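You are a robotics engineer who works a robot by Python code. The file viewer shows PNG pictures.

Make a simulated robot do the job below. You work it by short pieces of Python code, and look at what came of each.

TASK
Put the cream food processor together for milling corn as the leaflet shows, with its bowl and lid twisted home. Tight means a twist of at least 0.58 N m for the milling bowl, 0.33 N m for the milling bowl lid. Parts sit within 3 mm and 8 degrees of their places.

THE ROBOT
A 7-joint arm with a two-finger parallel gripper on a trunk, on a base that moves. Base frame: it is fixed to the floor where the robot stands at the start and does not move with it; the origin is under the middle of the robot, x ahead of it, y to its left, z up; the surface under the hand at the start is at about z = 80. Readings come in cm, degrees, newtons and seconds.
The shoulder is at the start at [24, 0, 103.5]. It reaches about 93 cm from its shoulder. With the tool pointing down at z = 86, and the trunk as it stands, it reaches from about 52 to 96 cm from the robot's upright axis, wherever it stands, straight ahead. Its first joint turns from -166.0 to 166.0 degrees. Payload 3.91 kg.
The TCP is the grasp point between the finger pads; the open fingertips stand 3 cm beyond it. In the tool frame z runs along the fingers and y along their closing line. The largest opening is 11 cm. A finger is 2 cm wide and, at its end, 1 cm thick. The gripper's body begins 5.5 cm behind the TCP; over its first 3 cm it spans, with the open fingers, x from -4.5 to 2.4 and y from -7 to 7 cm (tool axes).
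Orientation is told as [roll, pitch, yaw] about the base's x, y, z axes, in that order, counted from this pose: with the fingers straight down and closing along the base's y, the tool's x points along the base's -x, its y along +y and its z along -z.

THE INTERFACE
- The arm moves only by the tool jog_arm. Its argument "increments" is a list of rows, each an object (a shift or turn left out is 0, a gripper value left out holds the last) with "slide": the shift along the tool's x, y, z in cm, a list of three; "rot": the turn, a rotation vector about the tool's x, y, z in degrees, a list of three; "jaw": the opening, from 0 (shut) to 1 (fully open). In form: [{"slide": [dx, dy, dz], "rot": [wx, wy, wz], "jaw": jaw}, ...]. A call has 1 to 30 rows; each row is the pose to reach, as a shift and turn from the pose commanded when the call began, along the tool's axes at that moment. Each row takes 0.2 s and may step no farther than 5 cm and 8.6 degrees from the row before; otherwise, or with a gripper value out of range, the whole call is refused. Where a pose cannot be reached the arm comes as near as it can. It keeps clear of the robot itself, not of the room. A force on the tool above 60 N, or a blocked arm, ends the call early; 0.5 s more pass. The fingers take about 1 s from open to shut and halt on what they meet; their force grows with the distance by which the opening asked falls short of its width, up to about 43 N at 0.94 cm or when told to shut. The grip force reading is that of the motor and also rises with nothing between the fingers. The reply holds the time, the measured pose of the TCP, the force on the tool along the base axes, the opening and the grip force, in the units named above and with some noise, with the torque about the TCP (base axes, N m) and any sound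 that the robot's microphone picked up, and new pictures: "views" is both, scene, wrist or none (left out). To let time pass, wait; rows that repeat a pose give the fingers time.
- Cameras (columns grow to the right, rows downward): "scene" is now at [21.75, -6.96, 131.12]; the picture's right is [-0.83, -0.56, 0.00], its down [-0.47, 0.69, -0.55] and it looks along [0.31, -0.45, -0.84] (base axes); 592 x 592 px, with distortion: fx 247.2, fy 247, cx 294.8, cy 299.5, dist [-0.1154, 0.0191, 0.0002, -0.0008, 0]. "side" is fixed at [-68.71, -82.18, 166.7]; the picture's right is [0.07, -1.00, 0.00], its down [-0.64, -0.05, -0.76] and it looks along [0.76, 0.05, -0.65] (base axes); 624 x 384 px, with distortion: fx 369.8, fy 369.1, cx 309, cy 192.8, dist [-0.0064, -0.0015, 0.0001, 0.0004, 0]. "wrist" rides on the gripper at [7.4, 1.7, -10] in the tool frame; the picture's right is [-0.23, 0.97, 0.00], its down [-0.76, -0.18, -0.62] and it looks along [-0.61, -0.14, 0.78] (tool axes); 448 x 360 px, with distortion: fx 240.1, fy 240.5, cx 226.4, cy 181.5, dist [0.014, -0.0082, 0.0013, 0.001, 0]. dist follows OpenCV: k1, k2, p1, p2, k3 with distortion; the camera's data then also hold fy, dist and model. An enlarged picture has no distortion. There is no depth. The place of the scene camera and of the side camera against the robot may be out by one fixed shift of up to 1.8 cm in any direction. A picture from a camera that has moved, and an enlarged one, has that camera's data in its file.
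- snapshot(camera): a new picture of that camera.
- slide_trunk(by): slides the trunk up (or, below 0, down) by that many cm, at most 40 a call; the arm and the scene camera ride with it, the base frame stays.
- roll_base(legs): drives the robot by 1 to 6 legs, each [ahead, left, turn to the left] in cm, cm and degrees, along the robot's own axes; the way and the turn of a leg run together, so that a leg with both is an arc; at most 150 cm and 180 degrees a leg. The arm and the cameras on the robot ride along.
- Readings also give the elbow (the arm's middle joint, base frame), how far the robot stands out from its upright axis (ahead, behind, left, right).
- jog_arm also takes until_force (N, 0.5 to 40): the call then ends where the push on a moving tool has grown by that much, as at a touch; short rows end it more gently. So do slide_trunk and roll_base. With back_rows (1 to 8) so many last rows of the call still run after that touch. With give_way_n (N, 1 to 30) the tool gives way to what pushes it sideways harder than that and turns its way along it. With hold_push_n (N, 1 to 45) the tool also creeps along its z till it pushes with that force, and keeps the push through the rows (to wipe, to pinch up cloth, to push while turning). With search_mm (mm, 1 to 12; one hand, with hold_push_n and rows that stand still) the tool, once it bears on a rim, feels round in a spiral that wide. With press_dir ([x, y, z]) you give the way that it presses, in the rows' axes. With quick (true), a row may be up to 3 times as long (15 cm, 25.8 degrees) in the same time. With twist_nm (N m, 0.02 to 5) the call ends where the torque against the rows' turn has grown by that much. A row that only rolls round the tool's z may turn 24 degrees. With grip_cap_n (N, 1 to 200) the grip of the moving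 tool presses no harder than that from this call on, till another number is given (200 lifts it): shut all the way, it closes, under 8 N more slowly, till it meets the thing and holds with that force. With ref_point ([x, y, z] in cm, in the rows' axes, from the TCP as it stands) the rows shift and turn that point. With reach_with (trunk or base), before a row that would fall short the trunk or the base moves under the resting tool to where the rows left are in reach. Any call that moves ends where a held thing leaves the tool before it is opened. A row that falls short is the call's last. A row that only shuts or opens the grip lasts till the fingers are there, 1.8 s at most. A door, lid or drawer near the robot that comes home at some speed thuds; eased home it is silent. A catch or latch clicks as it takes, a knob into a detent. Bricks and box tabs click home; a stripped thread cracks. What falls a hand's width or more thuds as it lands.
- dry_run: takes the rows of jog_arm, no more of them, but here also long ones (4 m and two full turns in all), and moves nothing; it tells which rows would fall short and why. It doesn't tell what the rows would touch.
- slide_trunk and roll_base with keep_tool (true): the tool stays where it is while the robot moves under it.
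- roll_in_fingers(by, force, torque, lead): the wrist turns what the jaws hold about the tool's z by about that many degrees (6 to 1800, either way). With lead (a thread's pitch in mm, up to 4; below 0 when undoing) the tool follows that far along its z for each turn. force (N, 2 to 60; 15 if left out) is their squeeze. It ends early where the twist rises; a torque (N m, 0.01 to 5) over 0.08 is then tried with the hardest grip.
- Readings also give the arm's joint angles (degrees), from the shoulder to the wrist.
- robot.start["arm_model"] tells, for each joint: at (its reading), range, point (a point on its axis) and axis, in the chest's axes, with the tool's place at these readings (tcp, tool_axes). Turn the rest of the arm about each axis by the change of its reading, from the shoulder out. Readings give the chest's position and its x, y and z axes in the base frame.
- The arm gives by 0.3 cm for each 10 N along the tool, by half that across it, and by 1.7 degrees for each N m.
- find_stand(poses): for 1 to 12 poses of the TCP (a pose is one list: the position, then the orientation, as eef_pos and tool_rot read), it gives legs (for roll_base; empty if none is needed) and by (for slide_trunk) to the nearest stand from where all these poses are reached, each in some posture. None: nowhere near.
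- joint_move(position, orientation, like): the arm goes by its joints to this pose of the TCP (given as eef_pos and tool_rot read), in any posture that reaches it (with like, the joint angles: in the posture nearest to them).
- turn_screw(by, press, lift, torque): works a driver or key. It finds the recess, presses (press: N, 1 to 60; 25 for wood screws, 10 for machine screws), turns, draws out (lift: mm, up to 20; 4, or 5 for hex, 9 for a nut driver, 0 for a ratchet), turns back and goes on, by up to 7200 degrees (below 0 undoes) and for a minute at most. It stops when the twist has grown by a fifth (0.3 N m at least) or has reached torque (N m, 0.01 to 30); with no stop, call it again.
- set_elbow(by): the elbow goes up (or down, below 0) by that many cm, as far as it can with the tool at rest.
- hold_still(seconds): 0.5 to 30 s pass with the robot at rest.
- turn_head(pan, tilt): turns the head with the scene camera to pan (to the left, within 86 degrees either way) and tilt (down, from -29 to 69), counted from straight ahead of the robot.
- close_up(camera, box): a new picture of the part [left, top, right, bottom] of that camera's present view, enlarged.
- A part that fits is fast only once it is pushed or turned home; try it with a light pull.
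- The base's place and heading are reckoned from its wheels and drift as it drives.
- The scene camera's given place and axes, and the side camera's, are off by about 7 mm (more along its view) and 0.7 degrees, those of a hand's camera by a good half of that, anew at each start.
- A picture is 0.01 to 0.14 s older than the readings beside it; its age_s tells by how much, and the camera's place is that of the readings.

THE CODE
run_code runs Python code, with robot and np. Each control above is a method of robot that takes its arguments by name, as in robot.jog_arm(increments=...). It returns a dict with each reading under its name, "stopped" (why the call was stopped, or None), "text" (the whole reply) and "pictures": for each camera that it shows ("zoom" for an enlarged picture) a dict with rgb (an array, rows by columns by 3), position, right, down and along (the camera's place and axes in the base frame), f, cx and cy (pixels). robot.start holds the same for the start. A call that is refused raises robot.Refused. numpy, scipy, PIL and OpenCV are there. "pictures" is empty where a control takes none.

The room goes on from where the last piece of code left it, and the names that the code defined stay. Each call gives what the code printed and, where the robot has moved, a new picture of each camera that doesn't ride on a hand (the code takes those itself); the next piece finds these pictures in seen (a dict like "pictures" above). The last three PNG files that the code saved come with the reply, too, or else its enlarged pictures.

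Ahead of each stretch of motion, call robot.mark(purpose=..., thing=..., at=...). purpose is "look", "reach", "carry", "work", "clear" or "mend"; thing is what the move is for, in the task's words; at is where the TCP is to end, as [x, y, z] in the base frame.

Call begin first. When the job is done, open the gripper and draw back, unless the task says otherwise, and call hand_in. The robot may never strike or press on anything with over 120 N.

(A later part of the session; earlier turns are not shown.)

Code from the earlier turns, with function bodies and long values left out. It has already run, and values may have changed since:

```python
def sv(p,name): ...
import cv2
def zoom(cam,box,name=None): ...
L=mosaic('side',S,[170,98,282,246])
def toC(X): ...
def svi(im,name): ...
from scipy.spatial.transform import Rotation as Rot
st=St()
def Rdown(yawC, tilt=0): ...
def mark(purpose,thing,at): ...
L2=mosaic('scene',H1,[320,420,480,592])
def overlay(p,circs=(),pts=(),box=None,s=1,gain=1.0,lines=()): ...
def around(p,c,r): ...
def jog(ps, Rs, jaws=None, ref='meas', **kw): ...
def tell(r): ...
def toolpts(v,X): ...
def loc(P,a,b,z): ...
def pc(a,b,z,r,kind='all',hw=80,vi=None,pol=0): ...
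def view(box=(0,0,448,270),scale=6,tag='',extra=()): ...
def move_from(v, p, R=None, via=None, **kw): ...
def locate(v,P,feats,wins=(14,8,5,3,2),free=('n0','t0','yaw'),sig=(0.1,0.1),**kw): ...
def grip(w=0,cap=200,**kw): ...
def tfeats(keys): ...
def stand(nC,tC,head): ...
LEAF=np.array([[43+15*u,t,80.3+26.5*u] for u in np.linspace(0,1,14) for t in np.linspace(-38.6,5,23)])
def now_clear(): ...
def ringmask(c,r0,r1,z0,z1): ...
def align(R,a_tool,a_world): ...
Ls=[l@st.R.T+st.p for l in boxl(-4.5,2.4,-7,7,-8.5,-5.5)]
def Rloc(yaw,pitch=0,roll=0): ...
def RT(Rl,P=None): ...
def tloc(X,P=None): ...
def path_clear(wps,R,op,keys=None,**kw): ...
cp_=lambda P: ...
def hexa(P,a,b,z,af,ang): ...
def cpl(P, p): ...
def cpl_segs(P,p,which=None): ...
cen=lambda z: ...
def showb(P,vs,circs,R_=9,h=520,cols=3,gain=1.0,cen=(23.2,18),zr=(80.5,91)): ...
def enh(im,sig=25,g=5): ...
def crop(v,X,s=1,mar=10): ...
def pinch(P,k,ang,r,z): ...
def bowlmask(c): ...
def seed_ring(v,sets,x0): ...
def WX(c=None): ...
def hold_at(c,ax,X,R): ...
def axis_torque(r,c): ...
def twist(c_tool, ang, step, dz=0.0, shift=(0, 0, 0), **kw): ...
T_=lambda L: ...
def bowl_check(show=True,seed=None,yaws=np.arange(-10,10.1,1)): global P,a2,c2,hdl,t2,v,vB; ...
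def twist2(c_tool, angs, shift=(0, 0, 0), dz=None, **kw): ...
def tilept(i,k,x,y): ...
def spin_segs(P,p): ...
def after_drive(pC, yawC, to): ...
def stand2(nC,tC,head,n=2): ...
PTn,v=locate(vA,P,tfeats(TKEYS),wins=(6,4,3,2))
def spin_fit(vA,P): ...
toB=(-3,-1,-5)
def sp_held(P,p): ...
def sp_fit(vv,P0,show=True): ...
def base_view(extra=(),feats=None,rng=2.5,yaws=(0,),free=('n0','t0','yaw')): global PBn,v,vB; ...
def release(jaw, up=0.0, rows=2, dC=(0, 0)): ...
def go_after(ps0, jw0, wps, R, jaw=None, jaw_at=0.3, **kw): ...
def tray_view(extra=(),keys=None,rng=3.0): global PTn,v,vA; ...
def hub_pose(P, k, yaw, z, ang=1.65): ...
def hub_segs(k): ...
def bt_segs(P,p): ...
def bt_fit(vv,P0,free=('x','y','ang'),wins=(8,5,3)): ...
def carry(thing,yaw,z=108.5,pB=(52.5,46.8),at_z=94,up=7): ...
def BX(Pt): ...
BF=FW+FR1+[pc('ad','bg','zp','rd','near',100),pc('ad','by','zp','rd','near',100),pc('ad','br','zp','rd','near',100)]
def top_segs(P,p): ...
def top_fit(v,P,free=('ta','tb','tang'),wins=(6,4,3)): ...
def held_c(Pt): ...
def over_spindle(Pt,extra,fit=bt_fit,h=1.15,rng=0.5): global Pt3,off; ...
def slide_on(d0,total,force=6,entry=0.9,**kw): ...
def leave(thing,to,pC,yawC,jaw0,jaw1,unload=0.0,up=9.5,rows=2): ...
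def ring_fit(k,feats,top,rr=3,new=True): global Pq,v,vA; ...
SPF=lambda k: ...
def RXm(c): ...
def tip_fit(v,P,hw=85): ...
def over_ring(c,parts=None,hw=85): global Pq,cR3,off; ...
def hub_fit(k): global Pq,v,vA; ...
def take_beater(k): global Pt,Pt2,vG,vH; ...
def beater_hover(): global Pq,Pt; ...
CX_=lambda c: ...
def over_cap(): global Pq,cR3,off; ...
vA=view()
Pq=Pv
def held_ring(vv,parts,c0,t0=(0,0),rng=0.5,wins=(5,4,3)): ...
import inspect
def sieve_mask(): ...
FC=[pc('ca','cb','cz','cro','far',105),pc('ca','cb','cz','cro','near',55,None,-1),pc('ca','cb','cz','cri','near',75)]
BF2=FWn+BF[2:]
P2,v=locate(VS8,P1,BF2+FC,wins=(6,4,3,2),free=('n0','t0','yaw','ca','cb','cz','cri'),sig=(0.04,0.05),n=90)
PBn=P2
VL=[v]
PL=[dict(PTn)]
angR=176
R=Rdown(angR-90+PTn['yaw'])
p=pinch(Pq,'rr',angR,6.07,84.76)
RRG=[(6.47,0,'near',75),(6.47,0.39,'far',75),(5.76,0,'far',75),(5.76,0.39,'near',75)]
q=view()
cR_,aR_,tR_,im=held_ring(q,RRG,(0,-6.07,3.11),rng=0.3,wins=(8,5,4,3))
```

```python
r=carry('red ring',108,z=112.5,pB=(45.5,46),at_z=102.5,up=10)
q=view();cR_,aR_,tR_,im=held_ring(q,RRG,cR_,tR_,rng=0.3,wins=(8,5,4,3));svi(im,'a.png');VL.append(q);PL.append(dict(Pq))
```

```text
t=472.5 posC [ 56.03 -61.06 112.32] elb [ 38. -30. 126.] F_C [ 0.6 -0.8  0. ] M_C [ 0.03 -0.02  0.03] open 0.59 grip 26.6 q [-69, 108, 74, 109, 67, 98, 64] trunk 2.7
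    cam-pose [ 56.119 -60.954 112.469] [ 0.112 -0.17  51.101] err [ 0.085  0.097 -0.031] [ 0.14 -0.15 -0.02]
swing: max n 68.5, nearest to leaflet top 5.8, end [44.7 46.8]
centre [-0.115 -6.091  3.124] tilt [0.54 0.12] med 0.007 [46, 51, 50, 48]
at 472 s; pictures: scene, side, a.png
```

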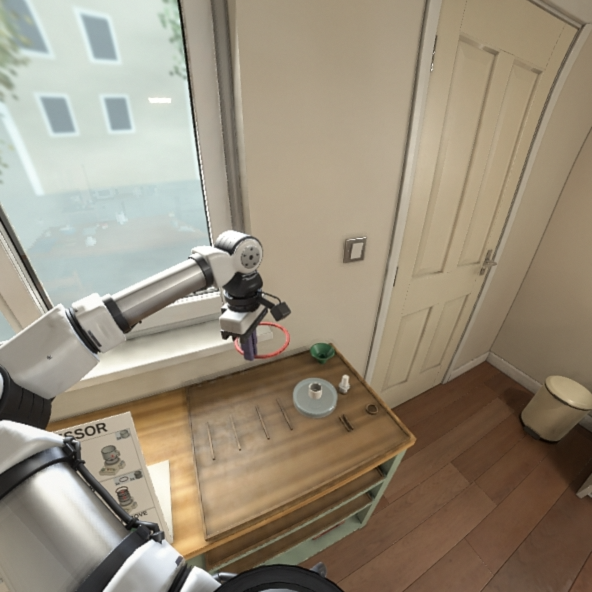

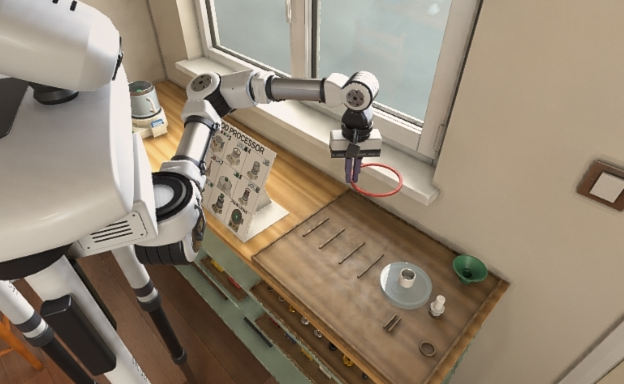

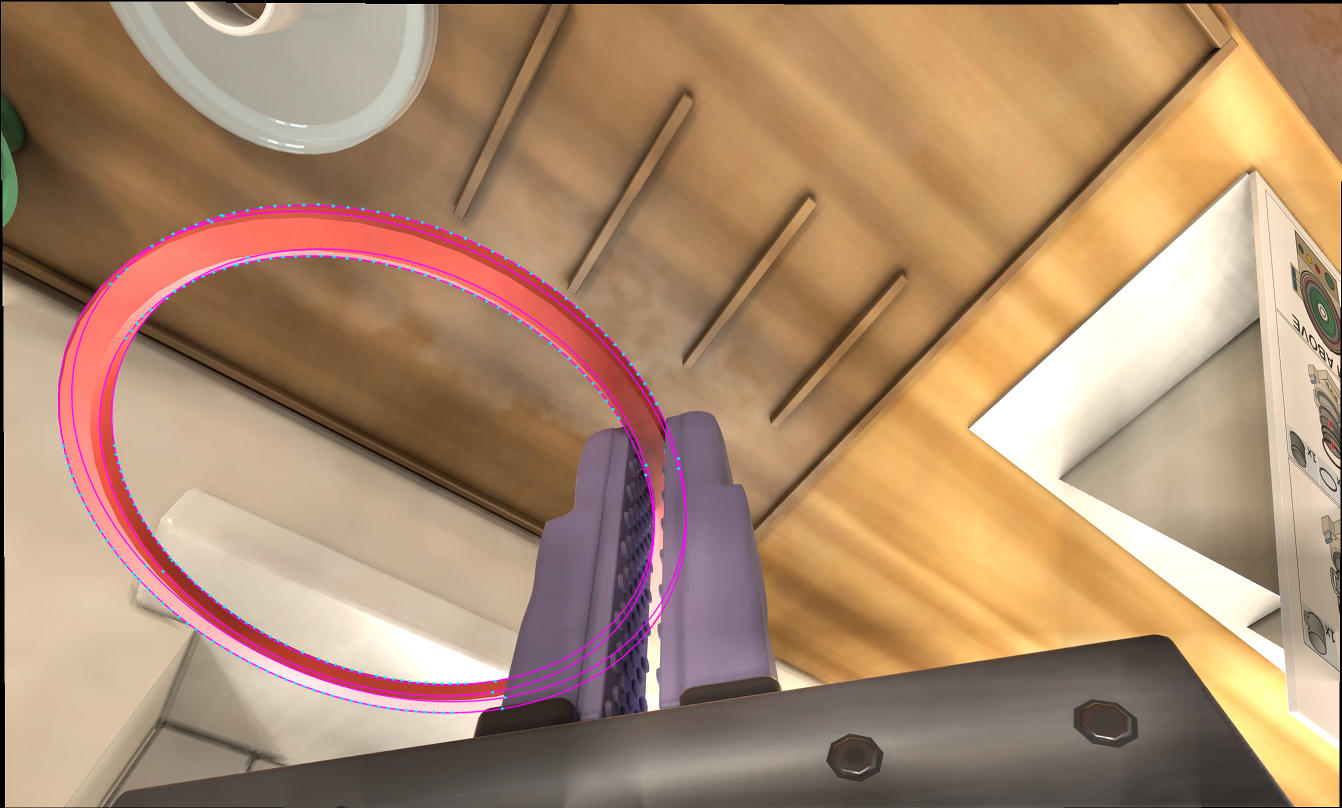

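```python
r=stand(*toB)
def rmask(): return ringmask(cR_,5.66,6.57,cR_[2]+0.15,cR_[2]-0.55)
im=base_view(extra=rmask(),feats=BF2+FC,rng=2.0);svi(im,'a.png')
print(toC(toolpts(v,cR_)))
```

```text
peak n 2.2
t=476.5 posC [ 38.67  49.43 112.39] elb [  3.  49. 127.] F_C [-0.6 -0.2 -0.1] M_C [-0.01  0.01  0.02] open 0.59 grip 25.7 q [-69, 108, 74, 109, 67, 98, 64] trunk 2.5
     {'cut short': 'leg 1'}
    cam-pose [ 38.716  49.579 112.353] [  0.053   0.039 110.737] err [-0.041  0.122 -0.032] [ 0.2   0.04 -0.02]
baseC [-8.226  0.698] -3.4
coarse [ 4.18 -1.4   0.5   0.  ]
{'n0': 45.089, 't0': 49.574, 'yaw': 2.867} 
D [[0.0, 0.0, -0.09, 0.02, 0.02, -0.0]] G [] mount  med 0.0096 701
[ 44.35   51.782 109.142]
at 476 s; pictures: scene, side, a.png
```

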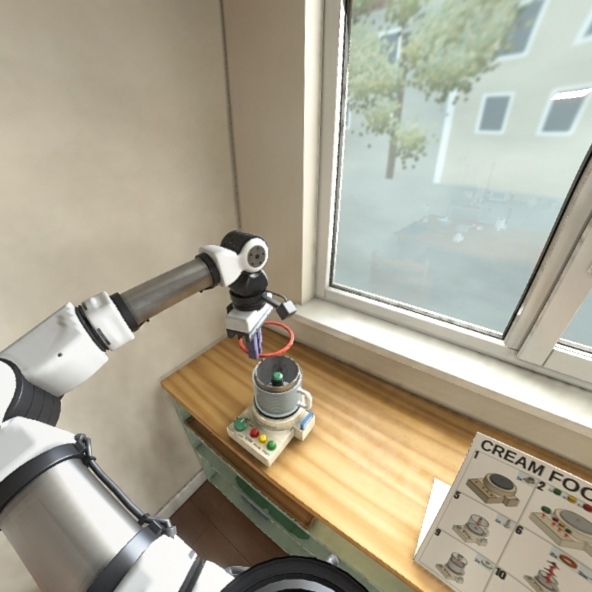

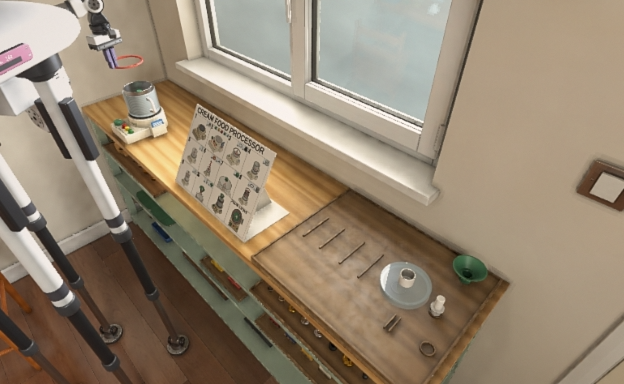

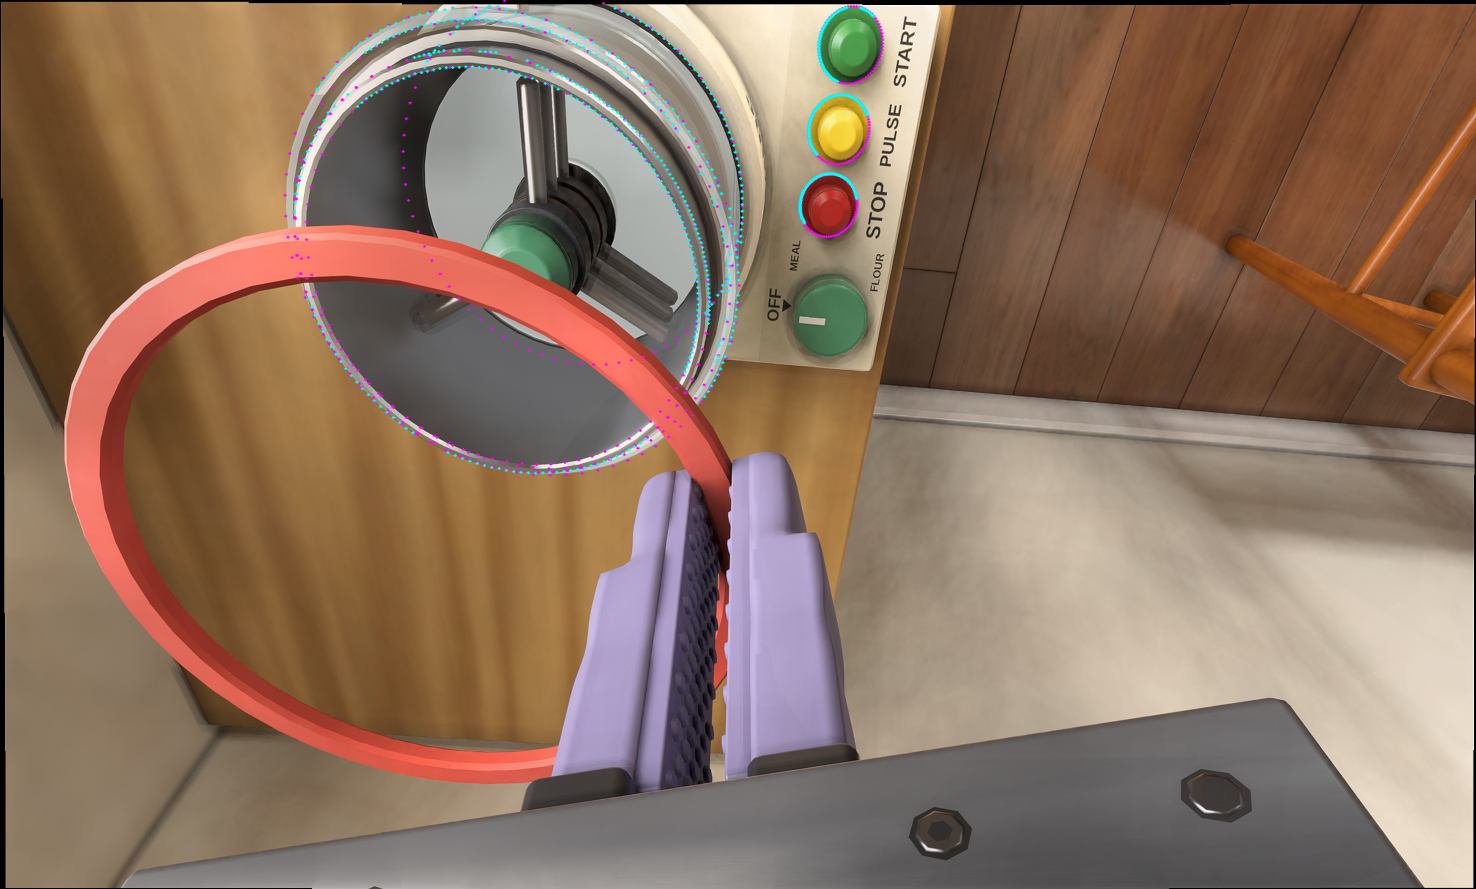

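```python
print(r['text']); print(st.r.keys())
```

```text
time: 476.5
eef_pos: [61.79, 11.0, 112.39]
tool_rot: [0.0, 0.1, 68.9]
ft_force: [-0.6, 0.3, -0.1]
moment: [0.0, 0.01, 0.02]
opening: 0.59
grip_force: 25.7
joint angles: [-69.1, 108.3, 74.2, 108.9, 67.4, 98.1, 64.1]
elbow: [35.29, 34.71, 126.61]
trunk travel left (down, up): [-65.7, 2.5]
robot x, y, heading: [-5.66, 6.01, -3.4]
stands out: [73.1, 34.0, 37.8, 34.0]
chest position: [8.5, 5.6, 114.23]
chest axes: [[0.9987, -0.0517, -0.0002], [0.0517, 0.9987, -0.0004], [0.0002, 0.0004, 1.0]]
head pan, tilt: [0.0, 30.0]
stops so far: 1
cut short: leg 1
dict_keys(['stopped', 'text', 'time', 'eef_pos', 'tool_rot', 'ft_force', 'moment', 'opening', 'grip_force', 'joint angles', 'elbow', 'trunk travel left (down, up)', 'robot x, y, heading', 'stands out', 'chest position', 'chest axes', 'head pan, tilt', 'stops so far', 'cut short', 'pictures'])
at 476 s; pictures: none, as the robot has not moved
```

```python
def ring_pose(h,th=3.0,far=0.0):
    R=align(v['tR'],aR_,np.array([0,0,1.]));u=R@cR_;u[2]=0;u/=np.linalg.norm(u)
    R=Rot.from_rotvec(np.cross([0,0,1.],u)*np.radians(th)).as_matrix()@R
    X=loc(PBn,PBn['ca'],PBn['cb'],h)+u*far
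    return X-R@cR_,R,u
p,R,u=ring_pose(100.8);print(toC(p),R@aR_,u)
mark('carry','red ring',p+[0,0,-1.5])
move_from(v,p,R,via=[p+[0,0,3.5]],step=2.5)
q=view();cR_,aR_,tR_,im=held_ring(q,RRG,cR_,tR_,rng=0.1,wins=(5,4,3))
im=base_view(extra=rmask(),feats=BF2+FC,rng=0.5);svi(im,'a.png')
print('ring',toC(toolpts(v,cR_)),'collar',toC(loc(PBn,PBn['ca'],PBn['cb'],PBn['cz'])),v['tR']@aR_)
```

```text
[ 39.644  47.37  104.294] [ 0.049 -0.018  0.999] [ 0.939 -0.344  0.   ]
t=478.0 posC [ 39.76  47.17 104.35] elb [  4.  51. 123.] F_C [-0.8  0.1  0.2] M_C [ 0.03  0.03 -0.03] open 0.59 grip 26.3 q [-66, 104, 83, 114, 72, 94, 59] trunk 2.5
    cam-pose [ 39.716  47.205 104.56 ] [  3.581  -0.064 110.817] err [ 0.013 -0.101  0.155] [0.45 0.02 0.04]
centre [-0.112 -6.086  3.127] tilt [0.45 0.09] med 0.0082 [47, 51, 52, 45]
coarse [ 2.67  0.1  -0.    0.  ]
{'n0': 45.154, 't0': 49.529, 'yaw': 2.929} 
D [[0.0, 0.0, -0.13, 0.02, -0.1, 0.0]] G [] mount  med 0.0064 508
ring [ 45.19   49.394 100.851] collar [45.178 49.507 99.28 ] [ 0.048 -0.022  0.999]
at 478 s; pictures: scene, side, a.png
```

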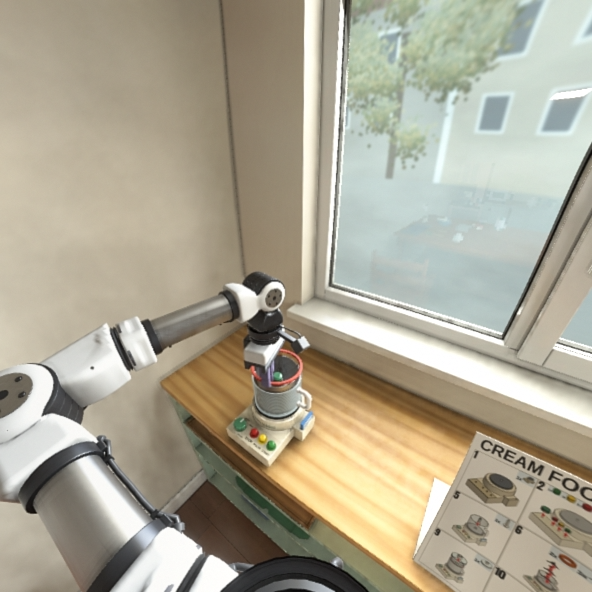

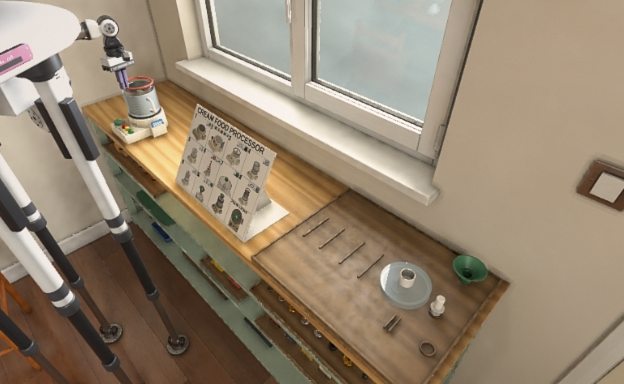

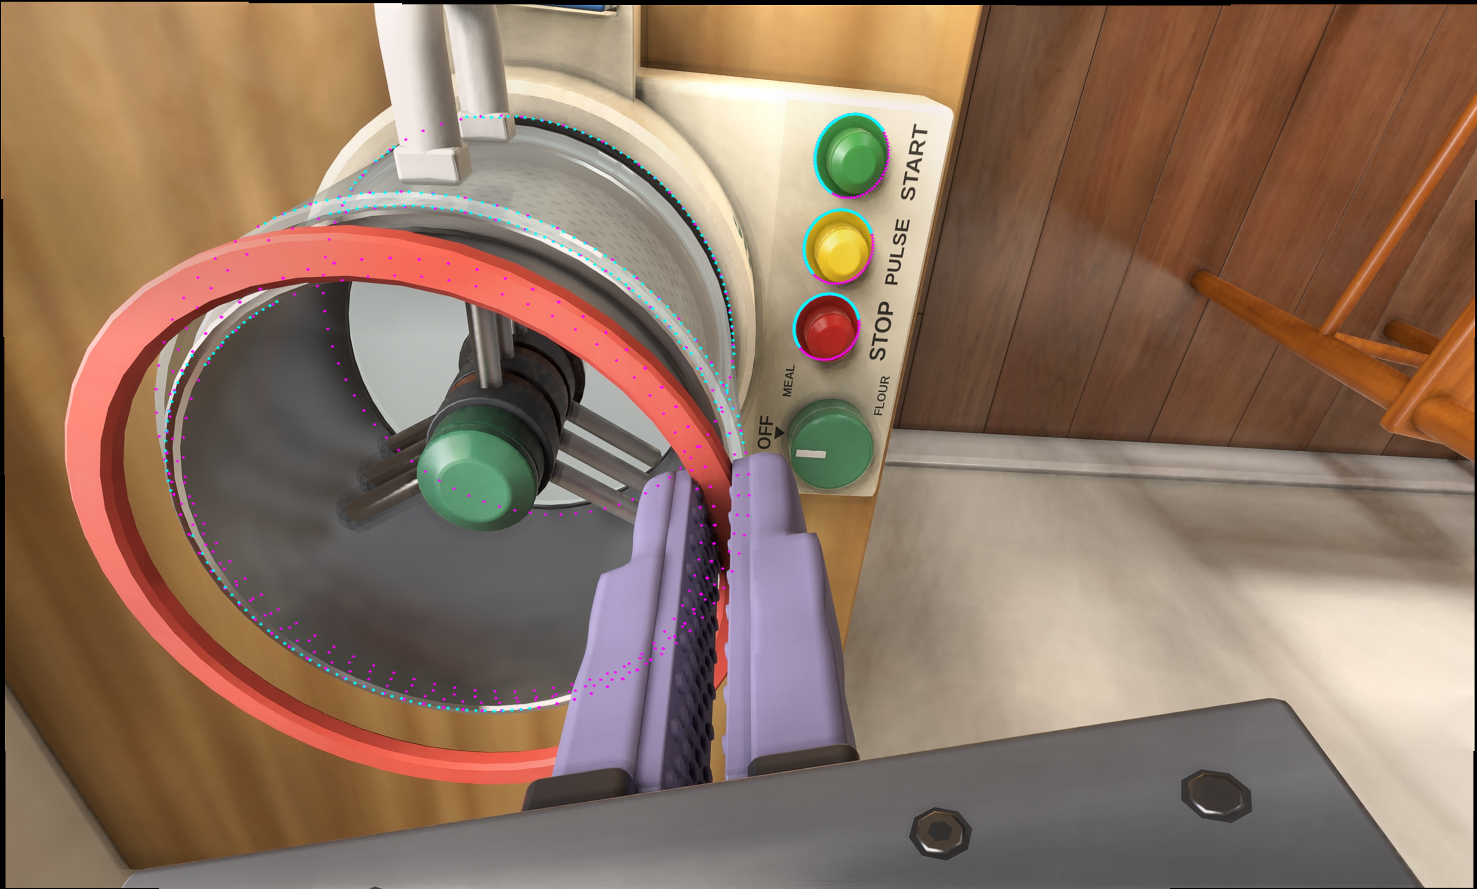

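```python
d=loc(PBn,PBn['ca'],PBn['cb'],0)-toolpts(v,cR_)+u*0.04;d[2]=0
zs=[0.3,0.6,0.85]+list(0.85+np.arange(1,12)*0.12)
ps=[st.cp+d+[0,0,-z] for z in zs]
r=jog(ps,[st.cR]*len(ps),ref='cmd',until_force=2.5);tell(r)
q=view();cR2,aR2,tR2,im=held_ring(q,RRG[:2],cR_,tR_,rng=0.1,wins=(5,4,3))
im=base_view(extra=rmask(),feats=BF2+FC[2:],rng=0.3);svi(im,'a.png')
print('ring',toC(toolpts(v,cR2)),'collar',toC(loc(PBn,PBn['ca'],PBn['cb'],PBn['cz'])),v['tR']@aR2)
```

```text
t=480.9 posC [ 39.69  47.31 102.73] elb [  5.  51. 123.] F_C [-0.6 -0.   0.8] M_C [0.01 0.01 0.04] open 0.59 grip 26.5 q [-66, 103, 84, 114, 74, 92, 59] trunk 2.5
   STOP: stopped in row 12: the force on the tool changed by as much as was asked; the commanded pose now lies on the row's line, as far along as the tool got {}
    cam-pose [ 39.7    47.492 102.686] [  3.606  -0.036 110.77 ] err [0. 0. 0.] [0. 0. 0.]
centre [-0.101 -6.096  3.079] tilt [ 1.07 -0.03] med 0.0034 [47, 51]
coarse [ 2.94 -0.1   0.1   0.  ]
{'n0': 45.089, 't0': 49.599, 'yaw': 2.903} 
D [[0.0, 0.0, 0.03, 0.04, -0.09, 0.0]] G [] mount  med 0.0059 447
ring [45.168 49.61  99.283] collar [45.112 49.578 99.28 ] [ 0.04  -0.017  0.999]
at 481 s; pictures: scene, side, a.png
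```

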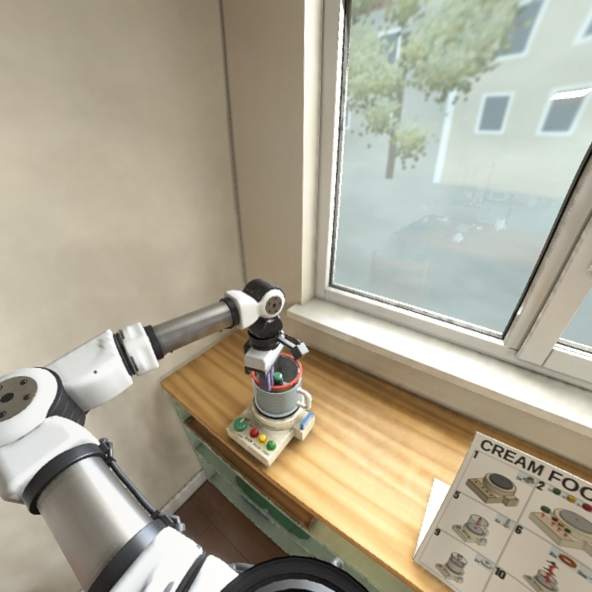

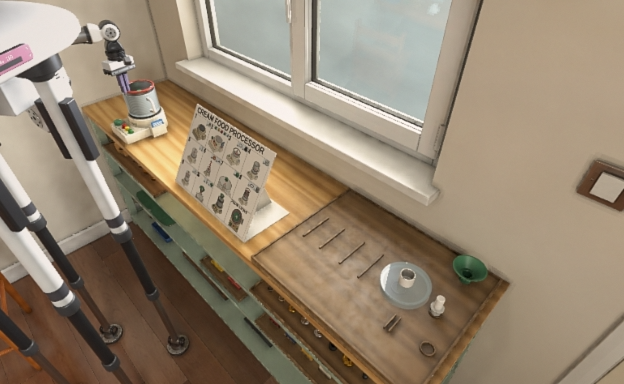

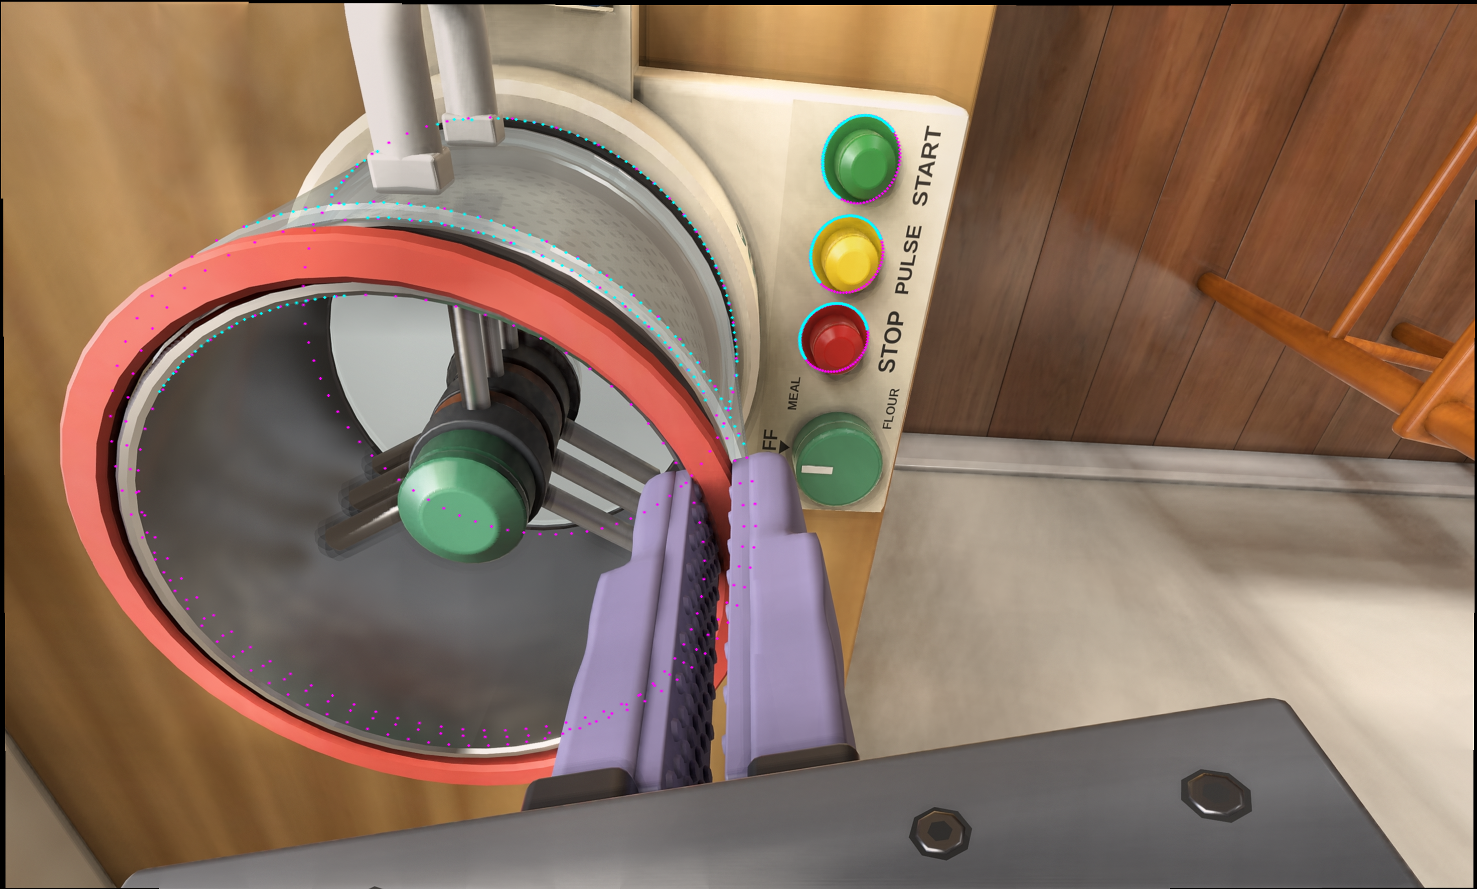

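```python
mark('clear','red ring',st.cp)
p=st.cp-u*0.1+[0,0,0.02]
r=jog([p,p,p,p,p],[st.cR]*5,[None,None,1.7/11,1.7/11,1.7/11],ref='cmd');tell(r);print(r.get('heard'))
q=view();svi(cv2.resize(q['rgb'].astype(np.uint8),None,fx=0.55,fy=0.55,interpolation=cv2.INTER_AREA),'a.png')
```

```text
t=482.2 posC [ 39.43  47.32 102.78] elb [  4.  51. 123.] F_C [0.4 0.1 0.5] M_C [ 0.    0.03 -0.02] open 1.68 grip 0.1 q [-66, 103, 84, 115, 74, 92, 59] trunk 2.5
     {'mean force': [0.18, -0.41, -0.19]}
    cam-pose [ 39.593  47.371 102.905] [  3.469  -0.086 110.646] err [-0.014 -0.084  0.199] [-0.   -0.15 -0.12]
None
at 482 s; pictures: scene, side, a.png
```

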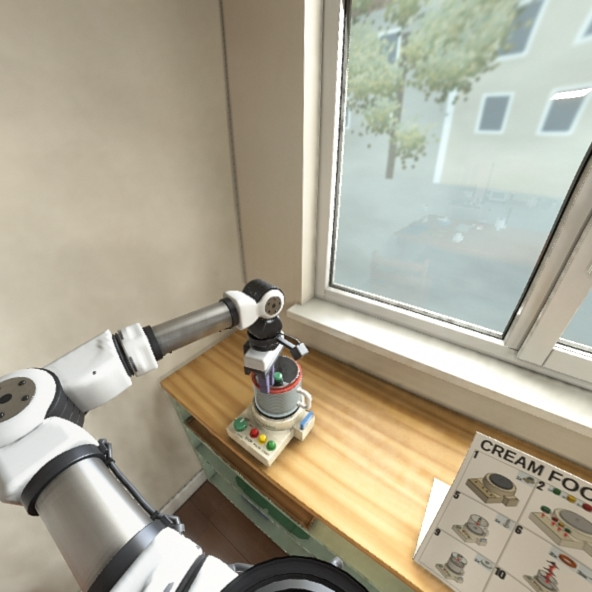

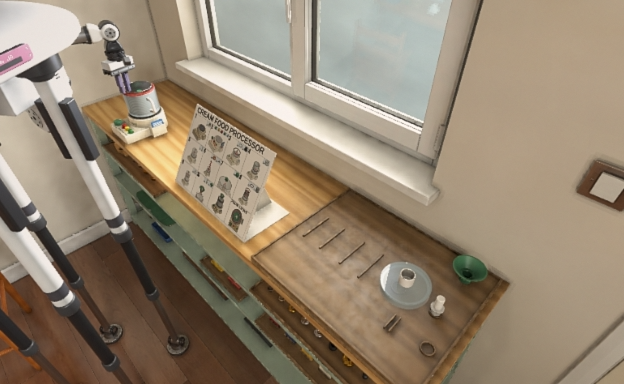

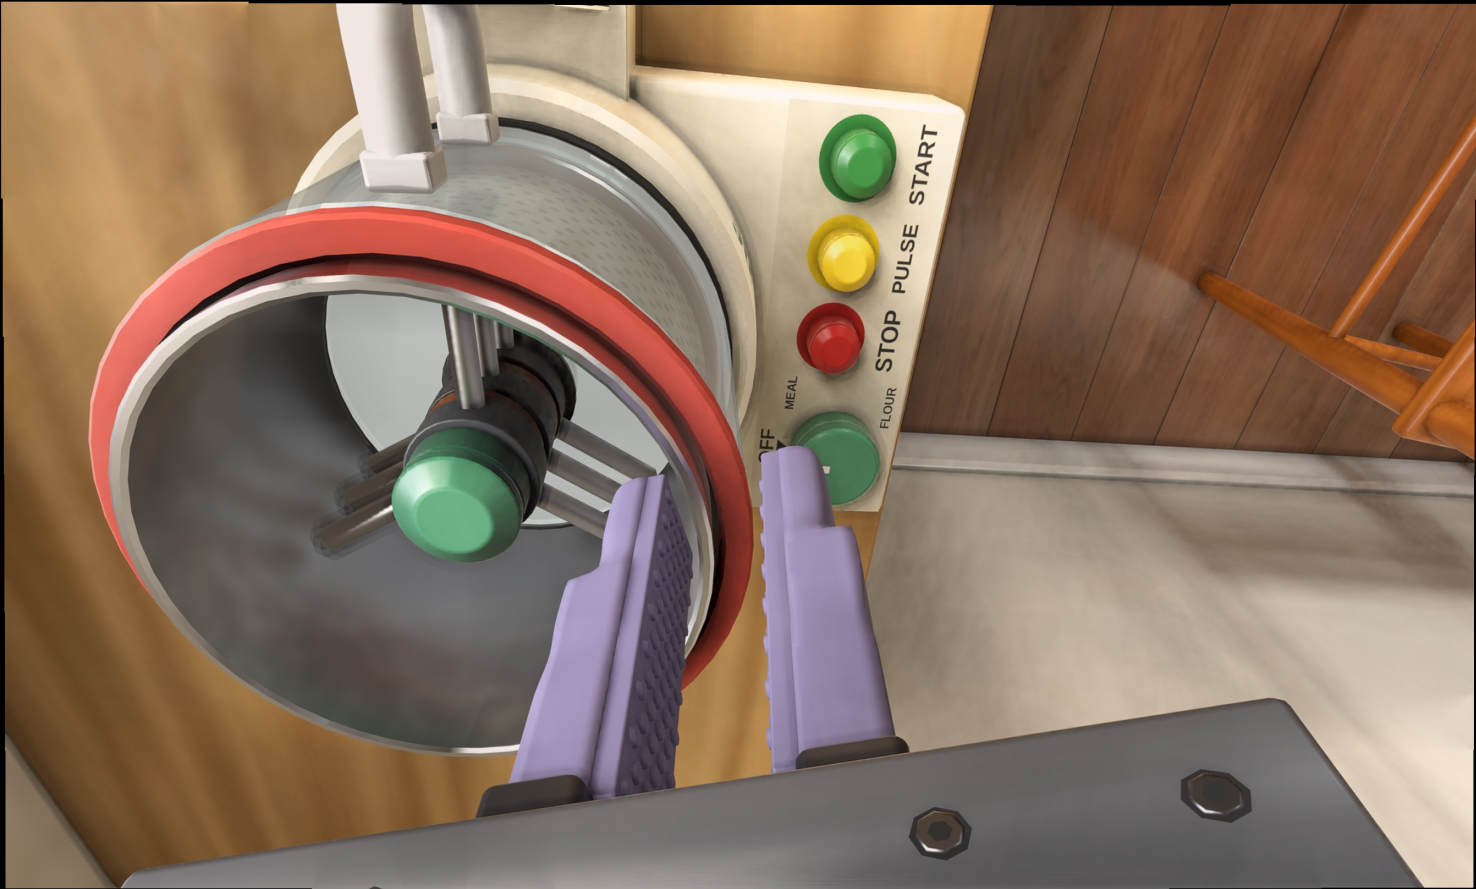

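```python
VS9=q
P=dict(PBn);P.update(ea=0.0,eb=0.0,ez=98.1)
def ringfeat(k,dz,r,kind,hw,pol=0): return (lambda P:(loc(P,P['ea'],P['eb'],P['ez']+dz),r),kind,hw,None,pol)
FRR=[ringfeat('e',0,6.47,'near',60),ringfeat('e',0.49,5.86,'near',50)]
FC2=[pc('ca','cb','cz','cro','far',70),pc('ca','cb','cz','cro','near',55,None,-1),pc('ca','cb','cz','cri','near',75)]
P2,v=locate(VS9,P,BF[2:]+FC2+FRR,wins=(8,5,4,3),free=('n0','t0','yaw','ca','cb','cz','ea','eb','ez'),sig=(0.04,0.05),n=90)
svi(overlay(v,[f[0](P2) for f in FC2+FRR],v['E'],box=around(v,loc(P2,0,0,98.6),7.3),s=1.1),'a.png')
```

```text
{'n0': 45.059, 't0': 49.539, 'yaw': 2.787, 'ca': 0.016, 'cb': -0.045, 'cz': 99.392, 'ea': -0.092, 'eb': -0.054, 'ez': 98.304} 
D [[0.0, 0.0, -0.04, 0.02, -0.06, 0.0]] G [] mount  med 0.004 709
at 482 s; pictures: a.png
```

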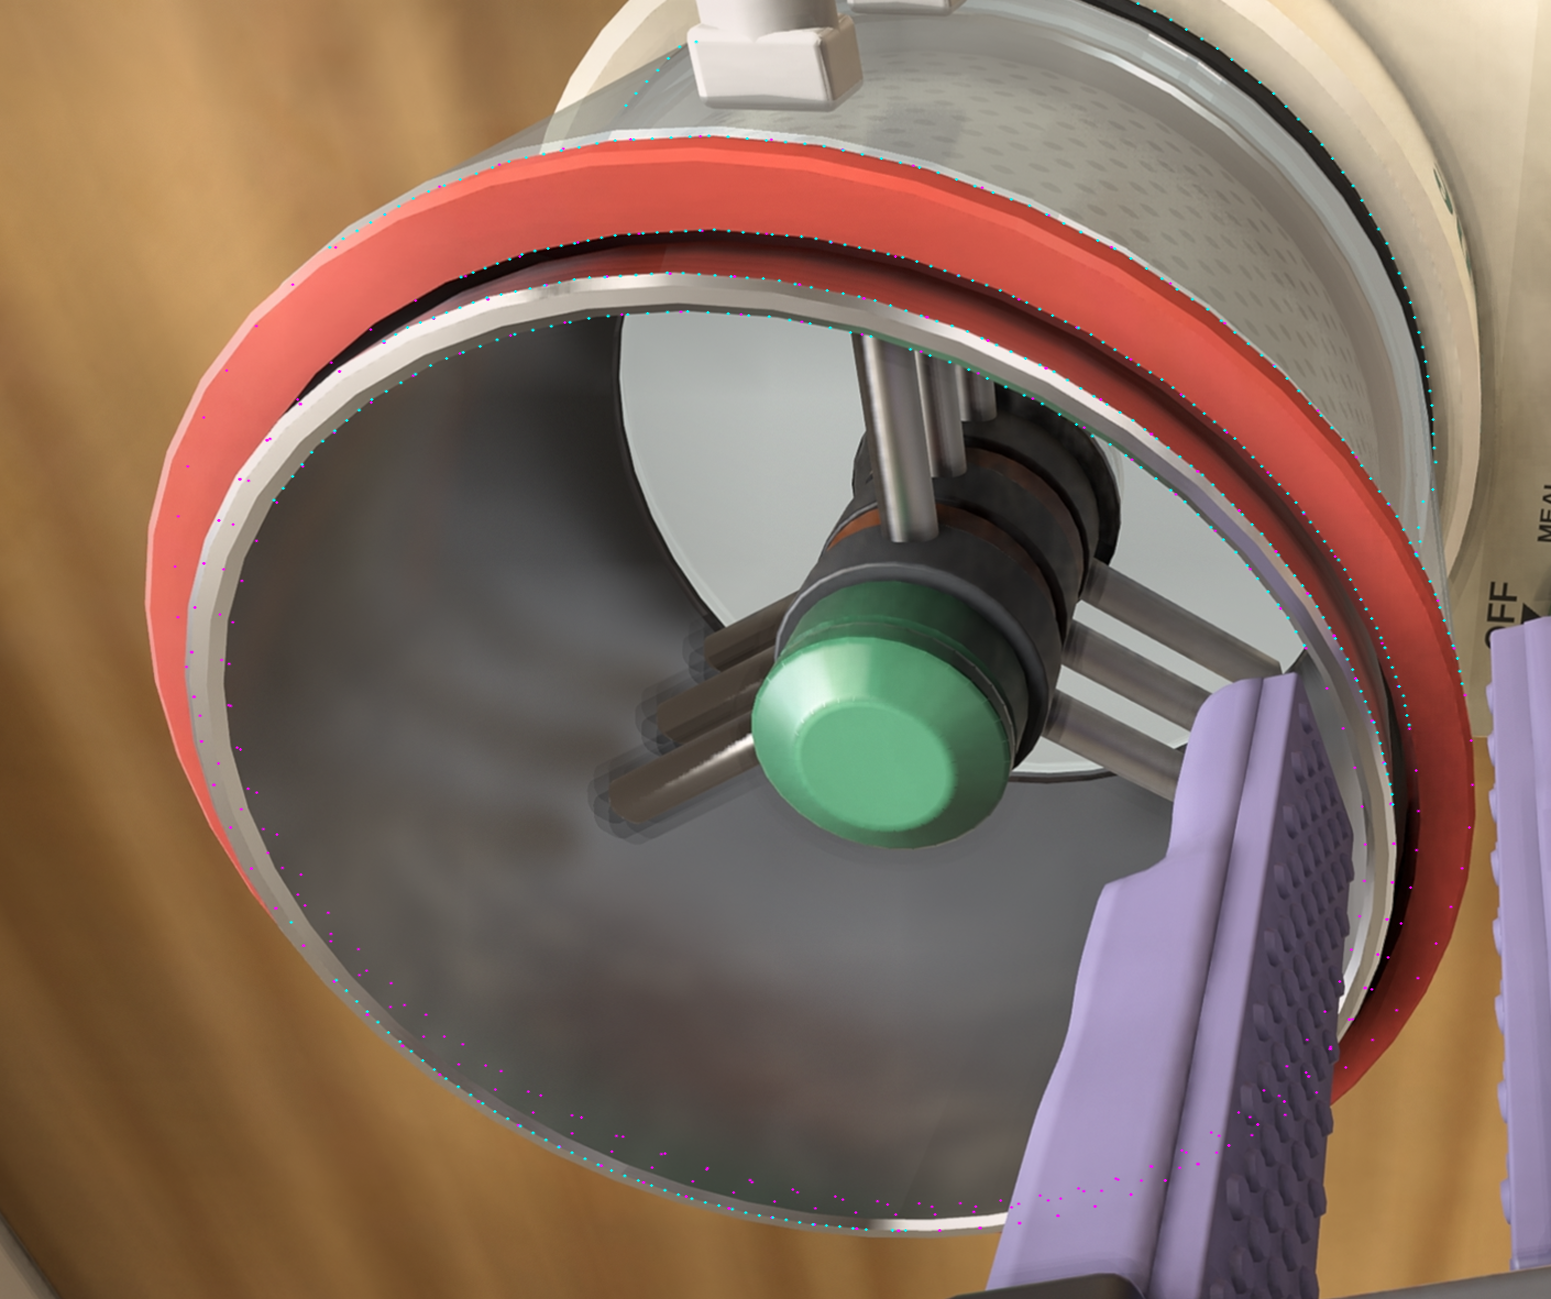

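```python
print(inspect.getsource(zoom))
z1=robot.close_up(camera='scene',box=[228,335,326,433])['pictures']['zoom']
z2=robot.close_up(camera='side',box=[105,68,175,138])['pictures']['zoom']
print(z1['rgb'].shape,z2['rgb'].shape)
a=cv2.resize(z1['rgb'].astype(np.uint8),(800,800),interpolation=cv2.INTER_CUBIC);b=cv2.resize(z2['rgb'].astype(np.uint8),(800,800),interpolation=cv2.INTER_CUBIC)
svi(np.hstack([a,b]),'a.png')
print(type(LEAF), getattr(LEAF,'shape',None))
import os;print([f for f in os.listdir('.') if f.endswith('png')])
```

```text
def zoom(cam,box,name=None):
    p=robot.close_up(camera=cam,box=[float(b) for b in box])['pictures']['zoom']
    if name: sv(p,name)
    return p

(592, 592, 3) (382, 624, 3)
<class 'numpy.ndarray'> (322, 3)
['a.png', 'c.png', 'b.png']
at 482 s; pictures: a.png
```

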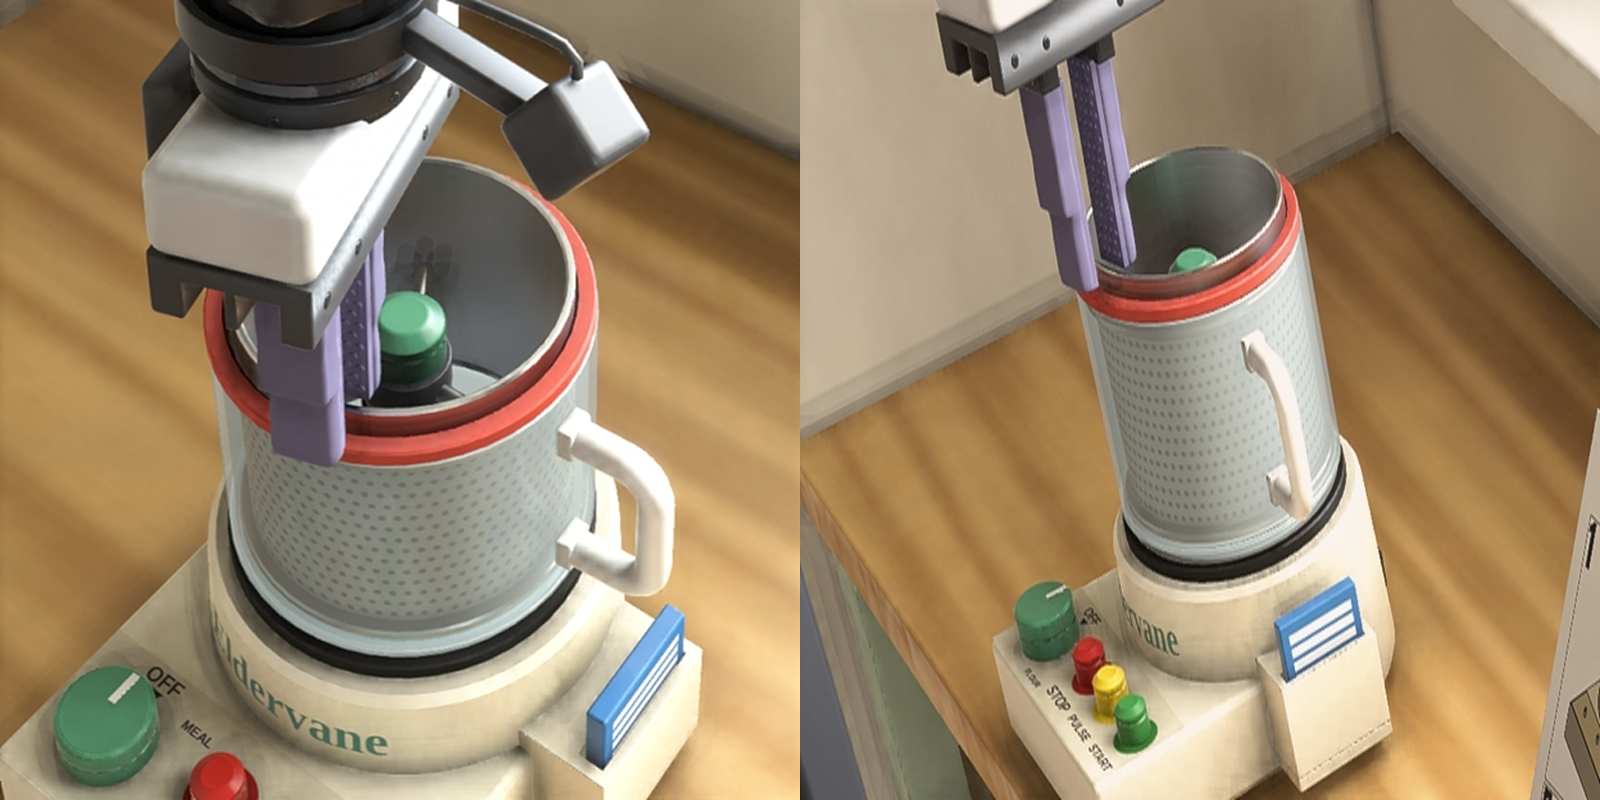

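```python
PBn=P2
print([ (n,type(globals()[n]).__name__, getattr(globals()[n],'shape',None)) for n in ['L','L2','L_','Ls','Lz','Z','Z4','Z5','Zh','Zs','SV']])
z2=robot.close_up(camera='side',box=[170,130,274,245])['pictures']['zoom']
ims=[]
for bx in ([172,165,226,205],[195,180,249,220],[215,195,269,240]):
    z=robot.close_up(camera='side',box=bx)['pictures']['zoom'];ims.append(z['rgb'].astype(np.uint8))
print([i.shape for i in ims])
svi(np.vstack([np.hstack([ims[0][:380],ims[1][:380]]),np.hstack([ims[2][:380],z2['rgb'].astype(np.uint8)[:380]])]),'a.png')
```

```text
[('L', 'dict', None), ('L2', 'dict', None), ('L_', 'list', None), ('Ls', 'list', None), ('Lz', 'dict', None), ('Z', 'dict', None), ('Z4', 'dict', None), ('Z5', 'dict', None), ('Zh', 'dict', None), ('Zs', 'dict', None), ('SV', 'list', None)]
[(382, 624, 3), (382, 624, 3), (382, 624, 3)]
at 482 s; pictures: a.png
```

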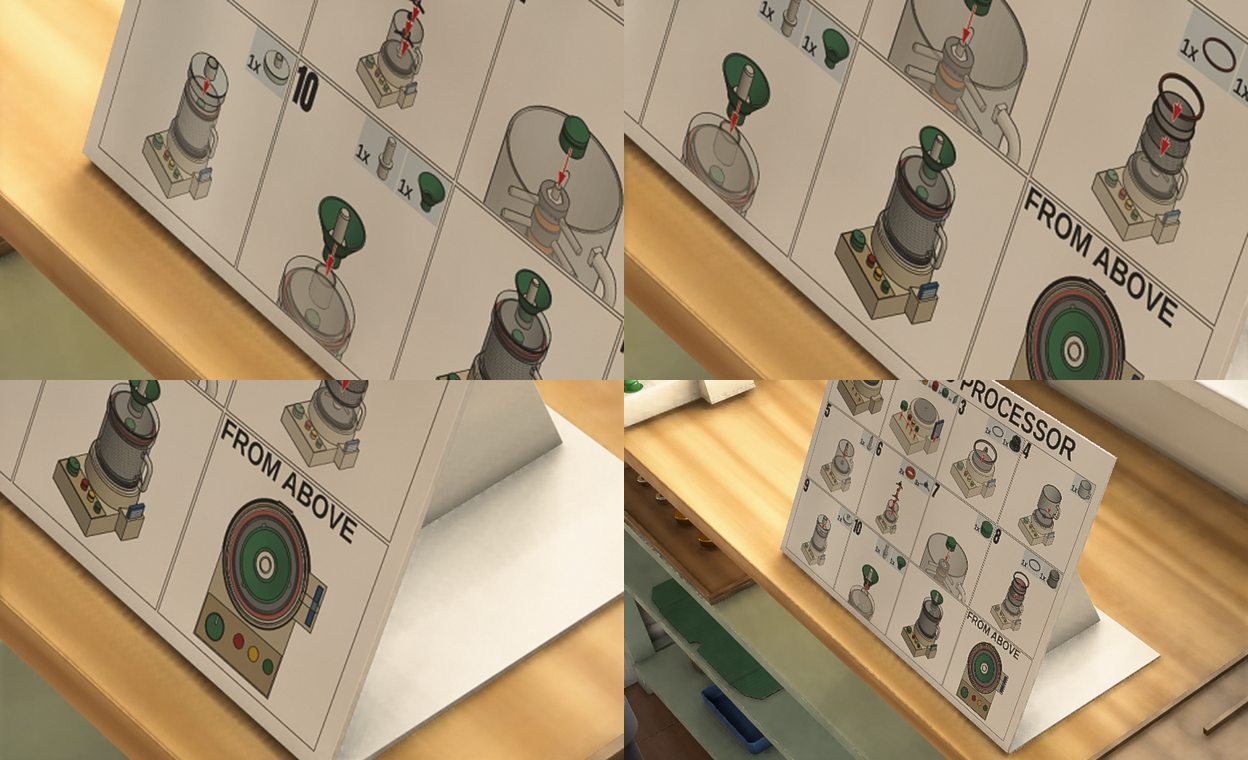

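```python
for n in ['L','L2','Lz','Z','Z4','Z5','Zh','Zs']:
    d=globals()[n];print(n,d['rgb'].shape if 'rgb' in d else list(d.keys())[:10])
print([(type(x), x['rgb'].shape if isinstance(x,dict) and 'rgb' in x else None) for x in Ls][:10])
z=robot.close_up(camera='side',box=[226,205,266,240])['pictures']['zoom']
z3=robot.close_up(camera='side',box=[205,188,245,228])['pictures']['zoom']
a=cv2.resize(z['rgb'].astype(np.uint8),None,fx=1.35,fy=1.35,interpolation=cv2.INTER_CUBIC);b=cv2.resize(z3['rgb'].astype(np.uint8),None,fx=1.35,fy=1.35,interpolation=cv2.INTER_CUBIC)
svi(np.hstack([a,b]),'a.png')
sv(L,'b.png');sv(L2,'c.png')
```

```text
L (888, 672, 3)
L2 (1032, 960, 3)
Lz (1164, 1732, 3)
Z (720, 1344, 3)
Z4 (836, 629, 3)
Z5 (598, 779, 3)
Zh (645, 552, 3)
Zs (544, 514, 3)
[(<class 'numpy.ndarray'>, None), (<class 'numpy.ndarray'>, None), (<class 'numpy.ndarray'>, None), (<class 'numpy.ndarray'>, None), (<class 'numpy.ndarray'>, None), (<class 'numpy.ndarray'>, None), (<class 'numpy.ndarray'>, None), (<class 'numpy.ndarray'>, None), (<class 'numpy.ndarray'>, None), (<class 'numpy.ndarray'>, None)]
at 482 s; pictures: a.png, b.png, c.png
```

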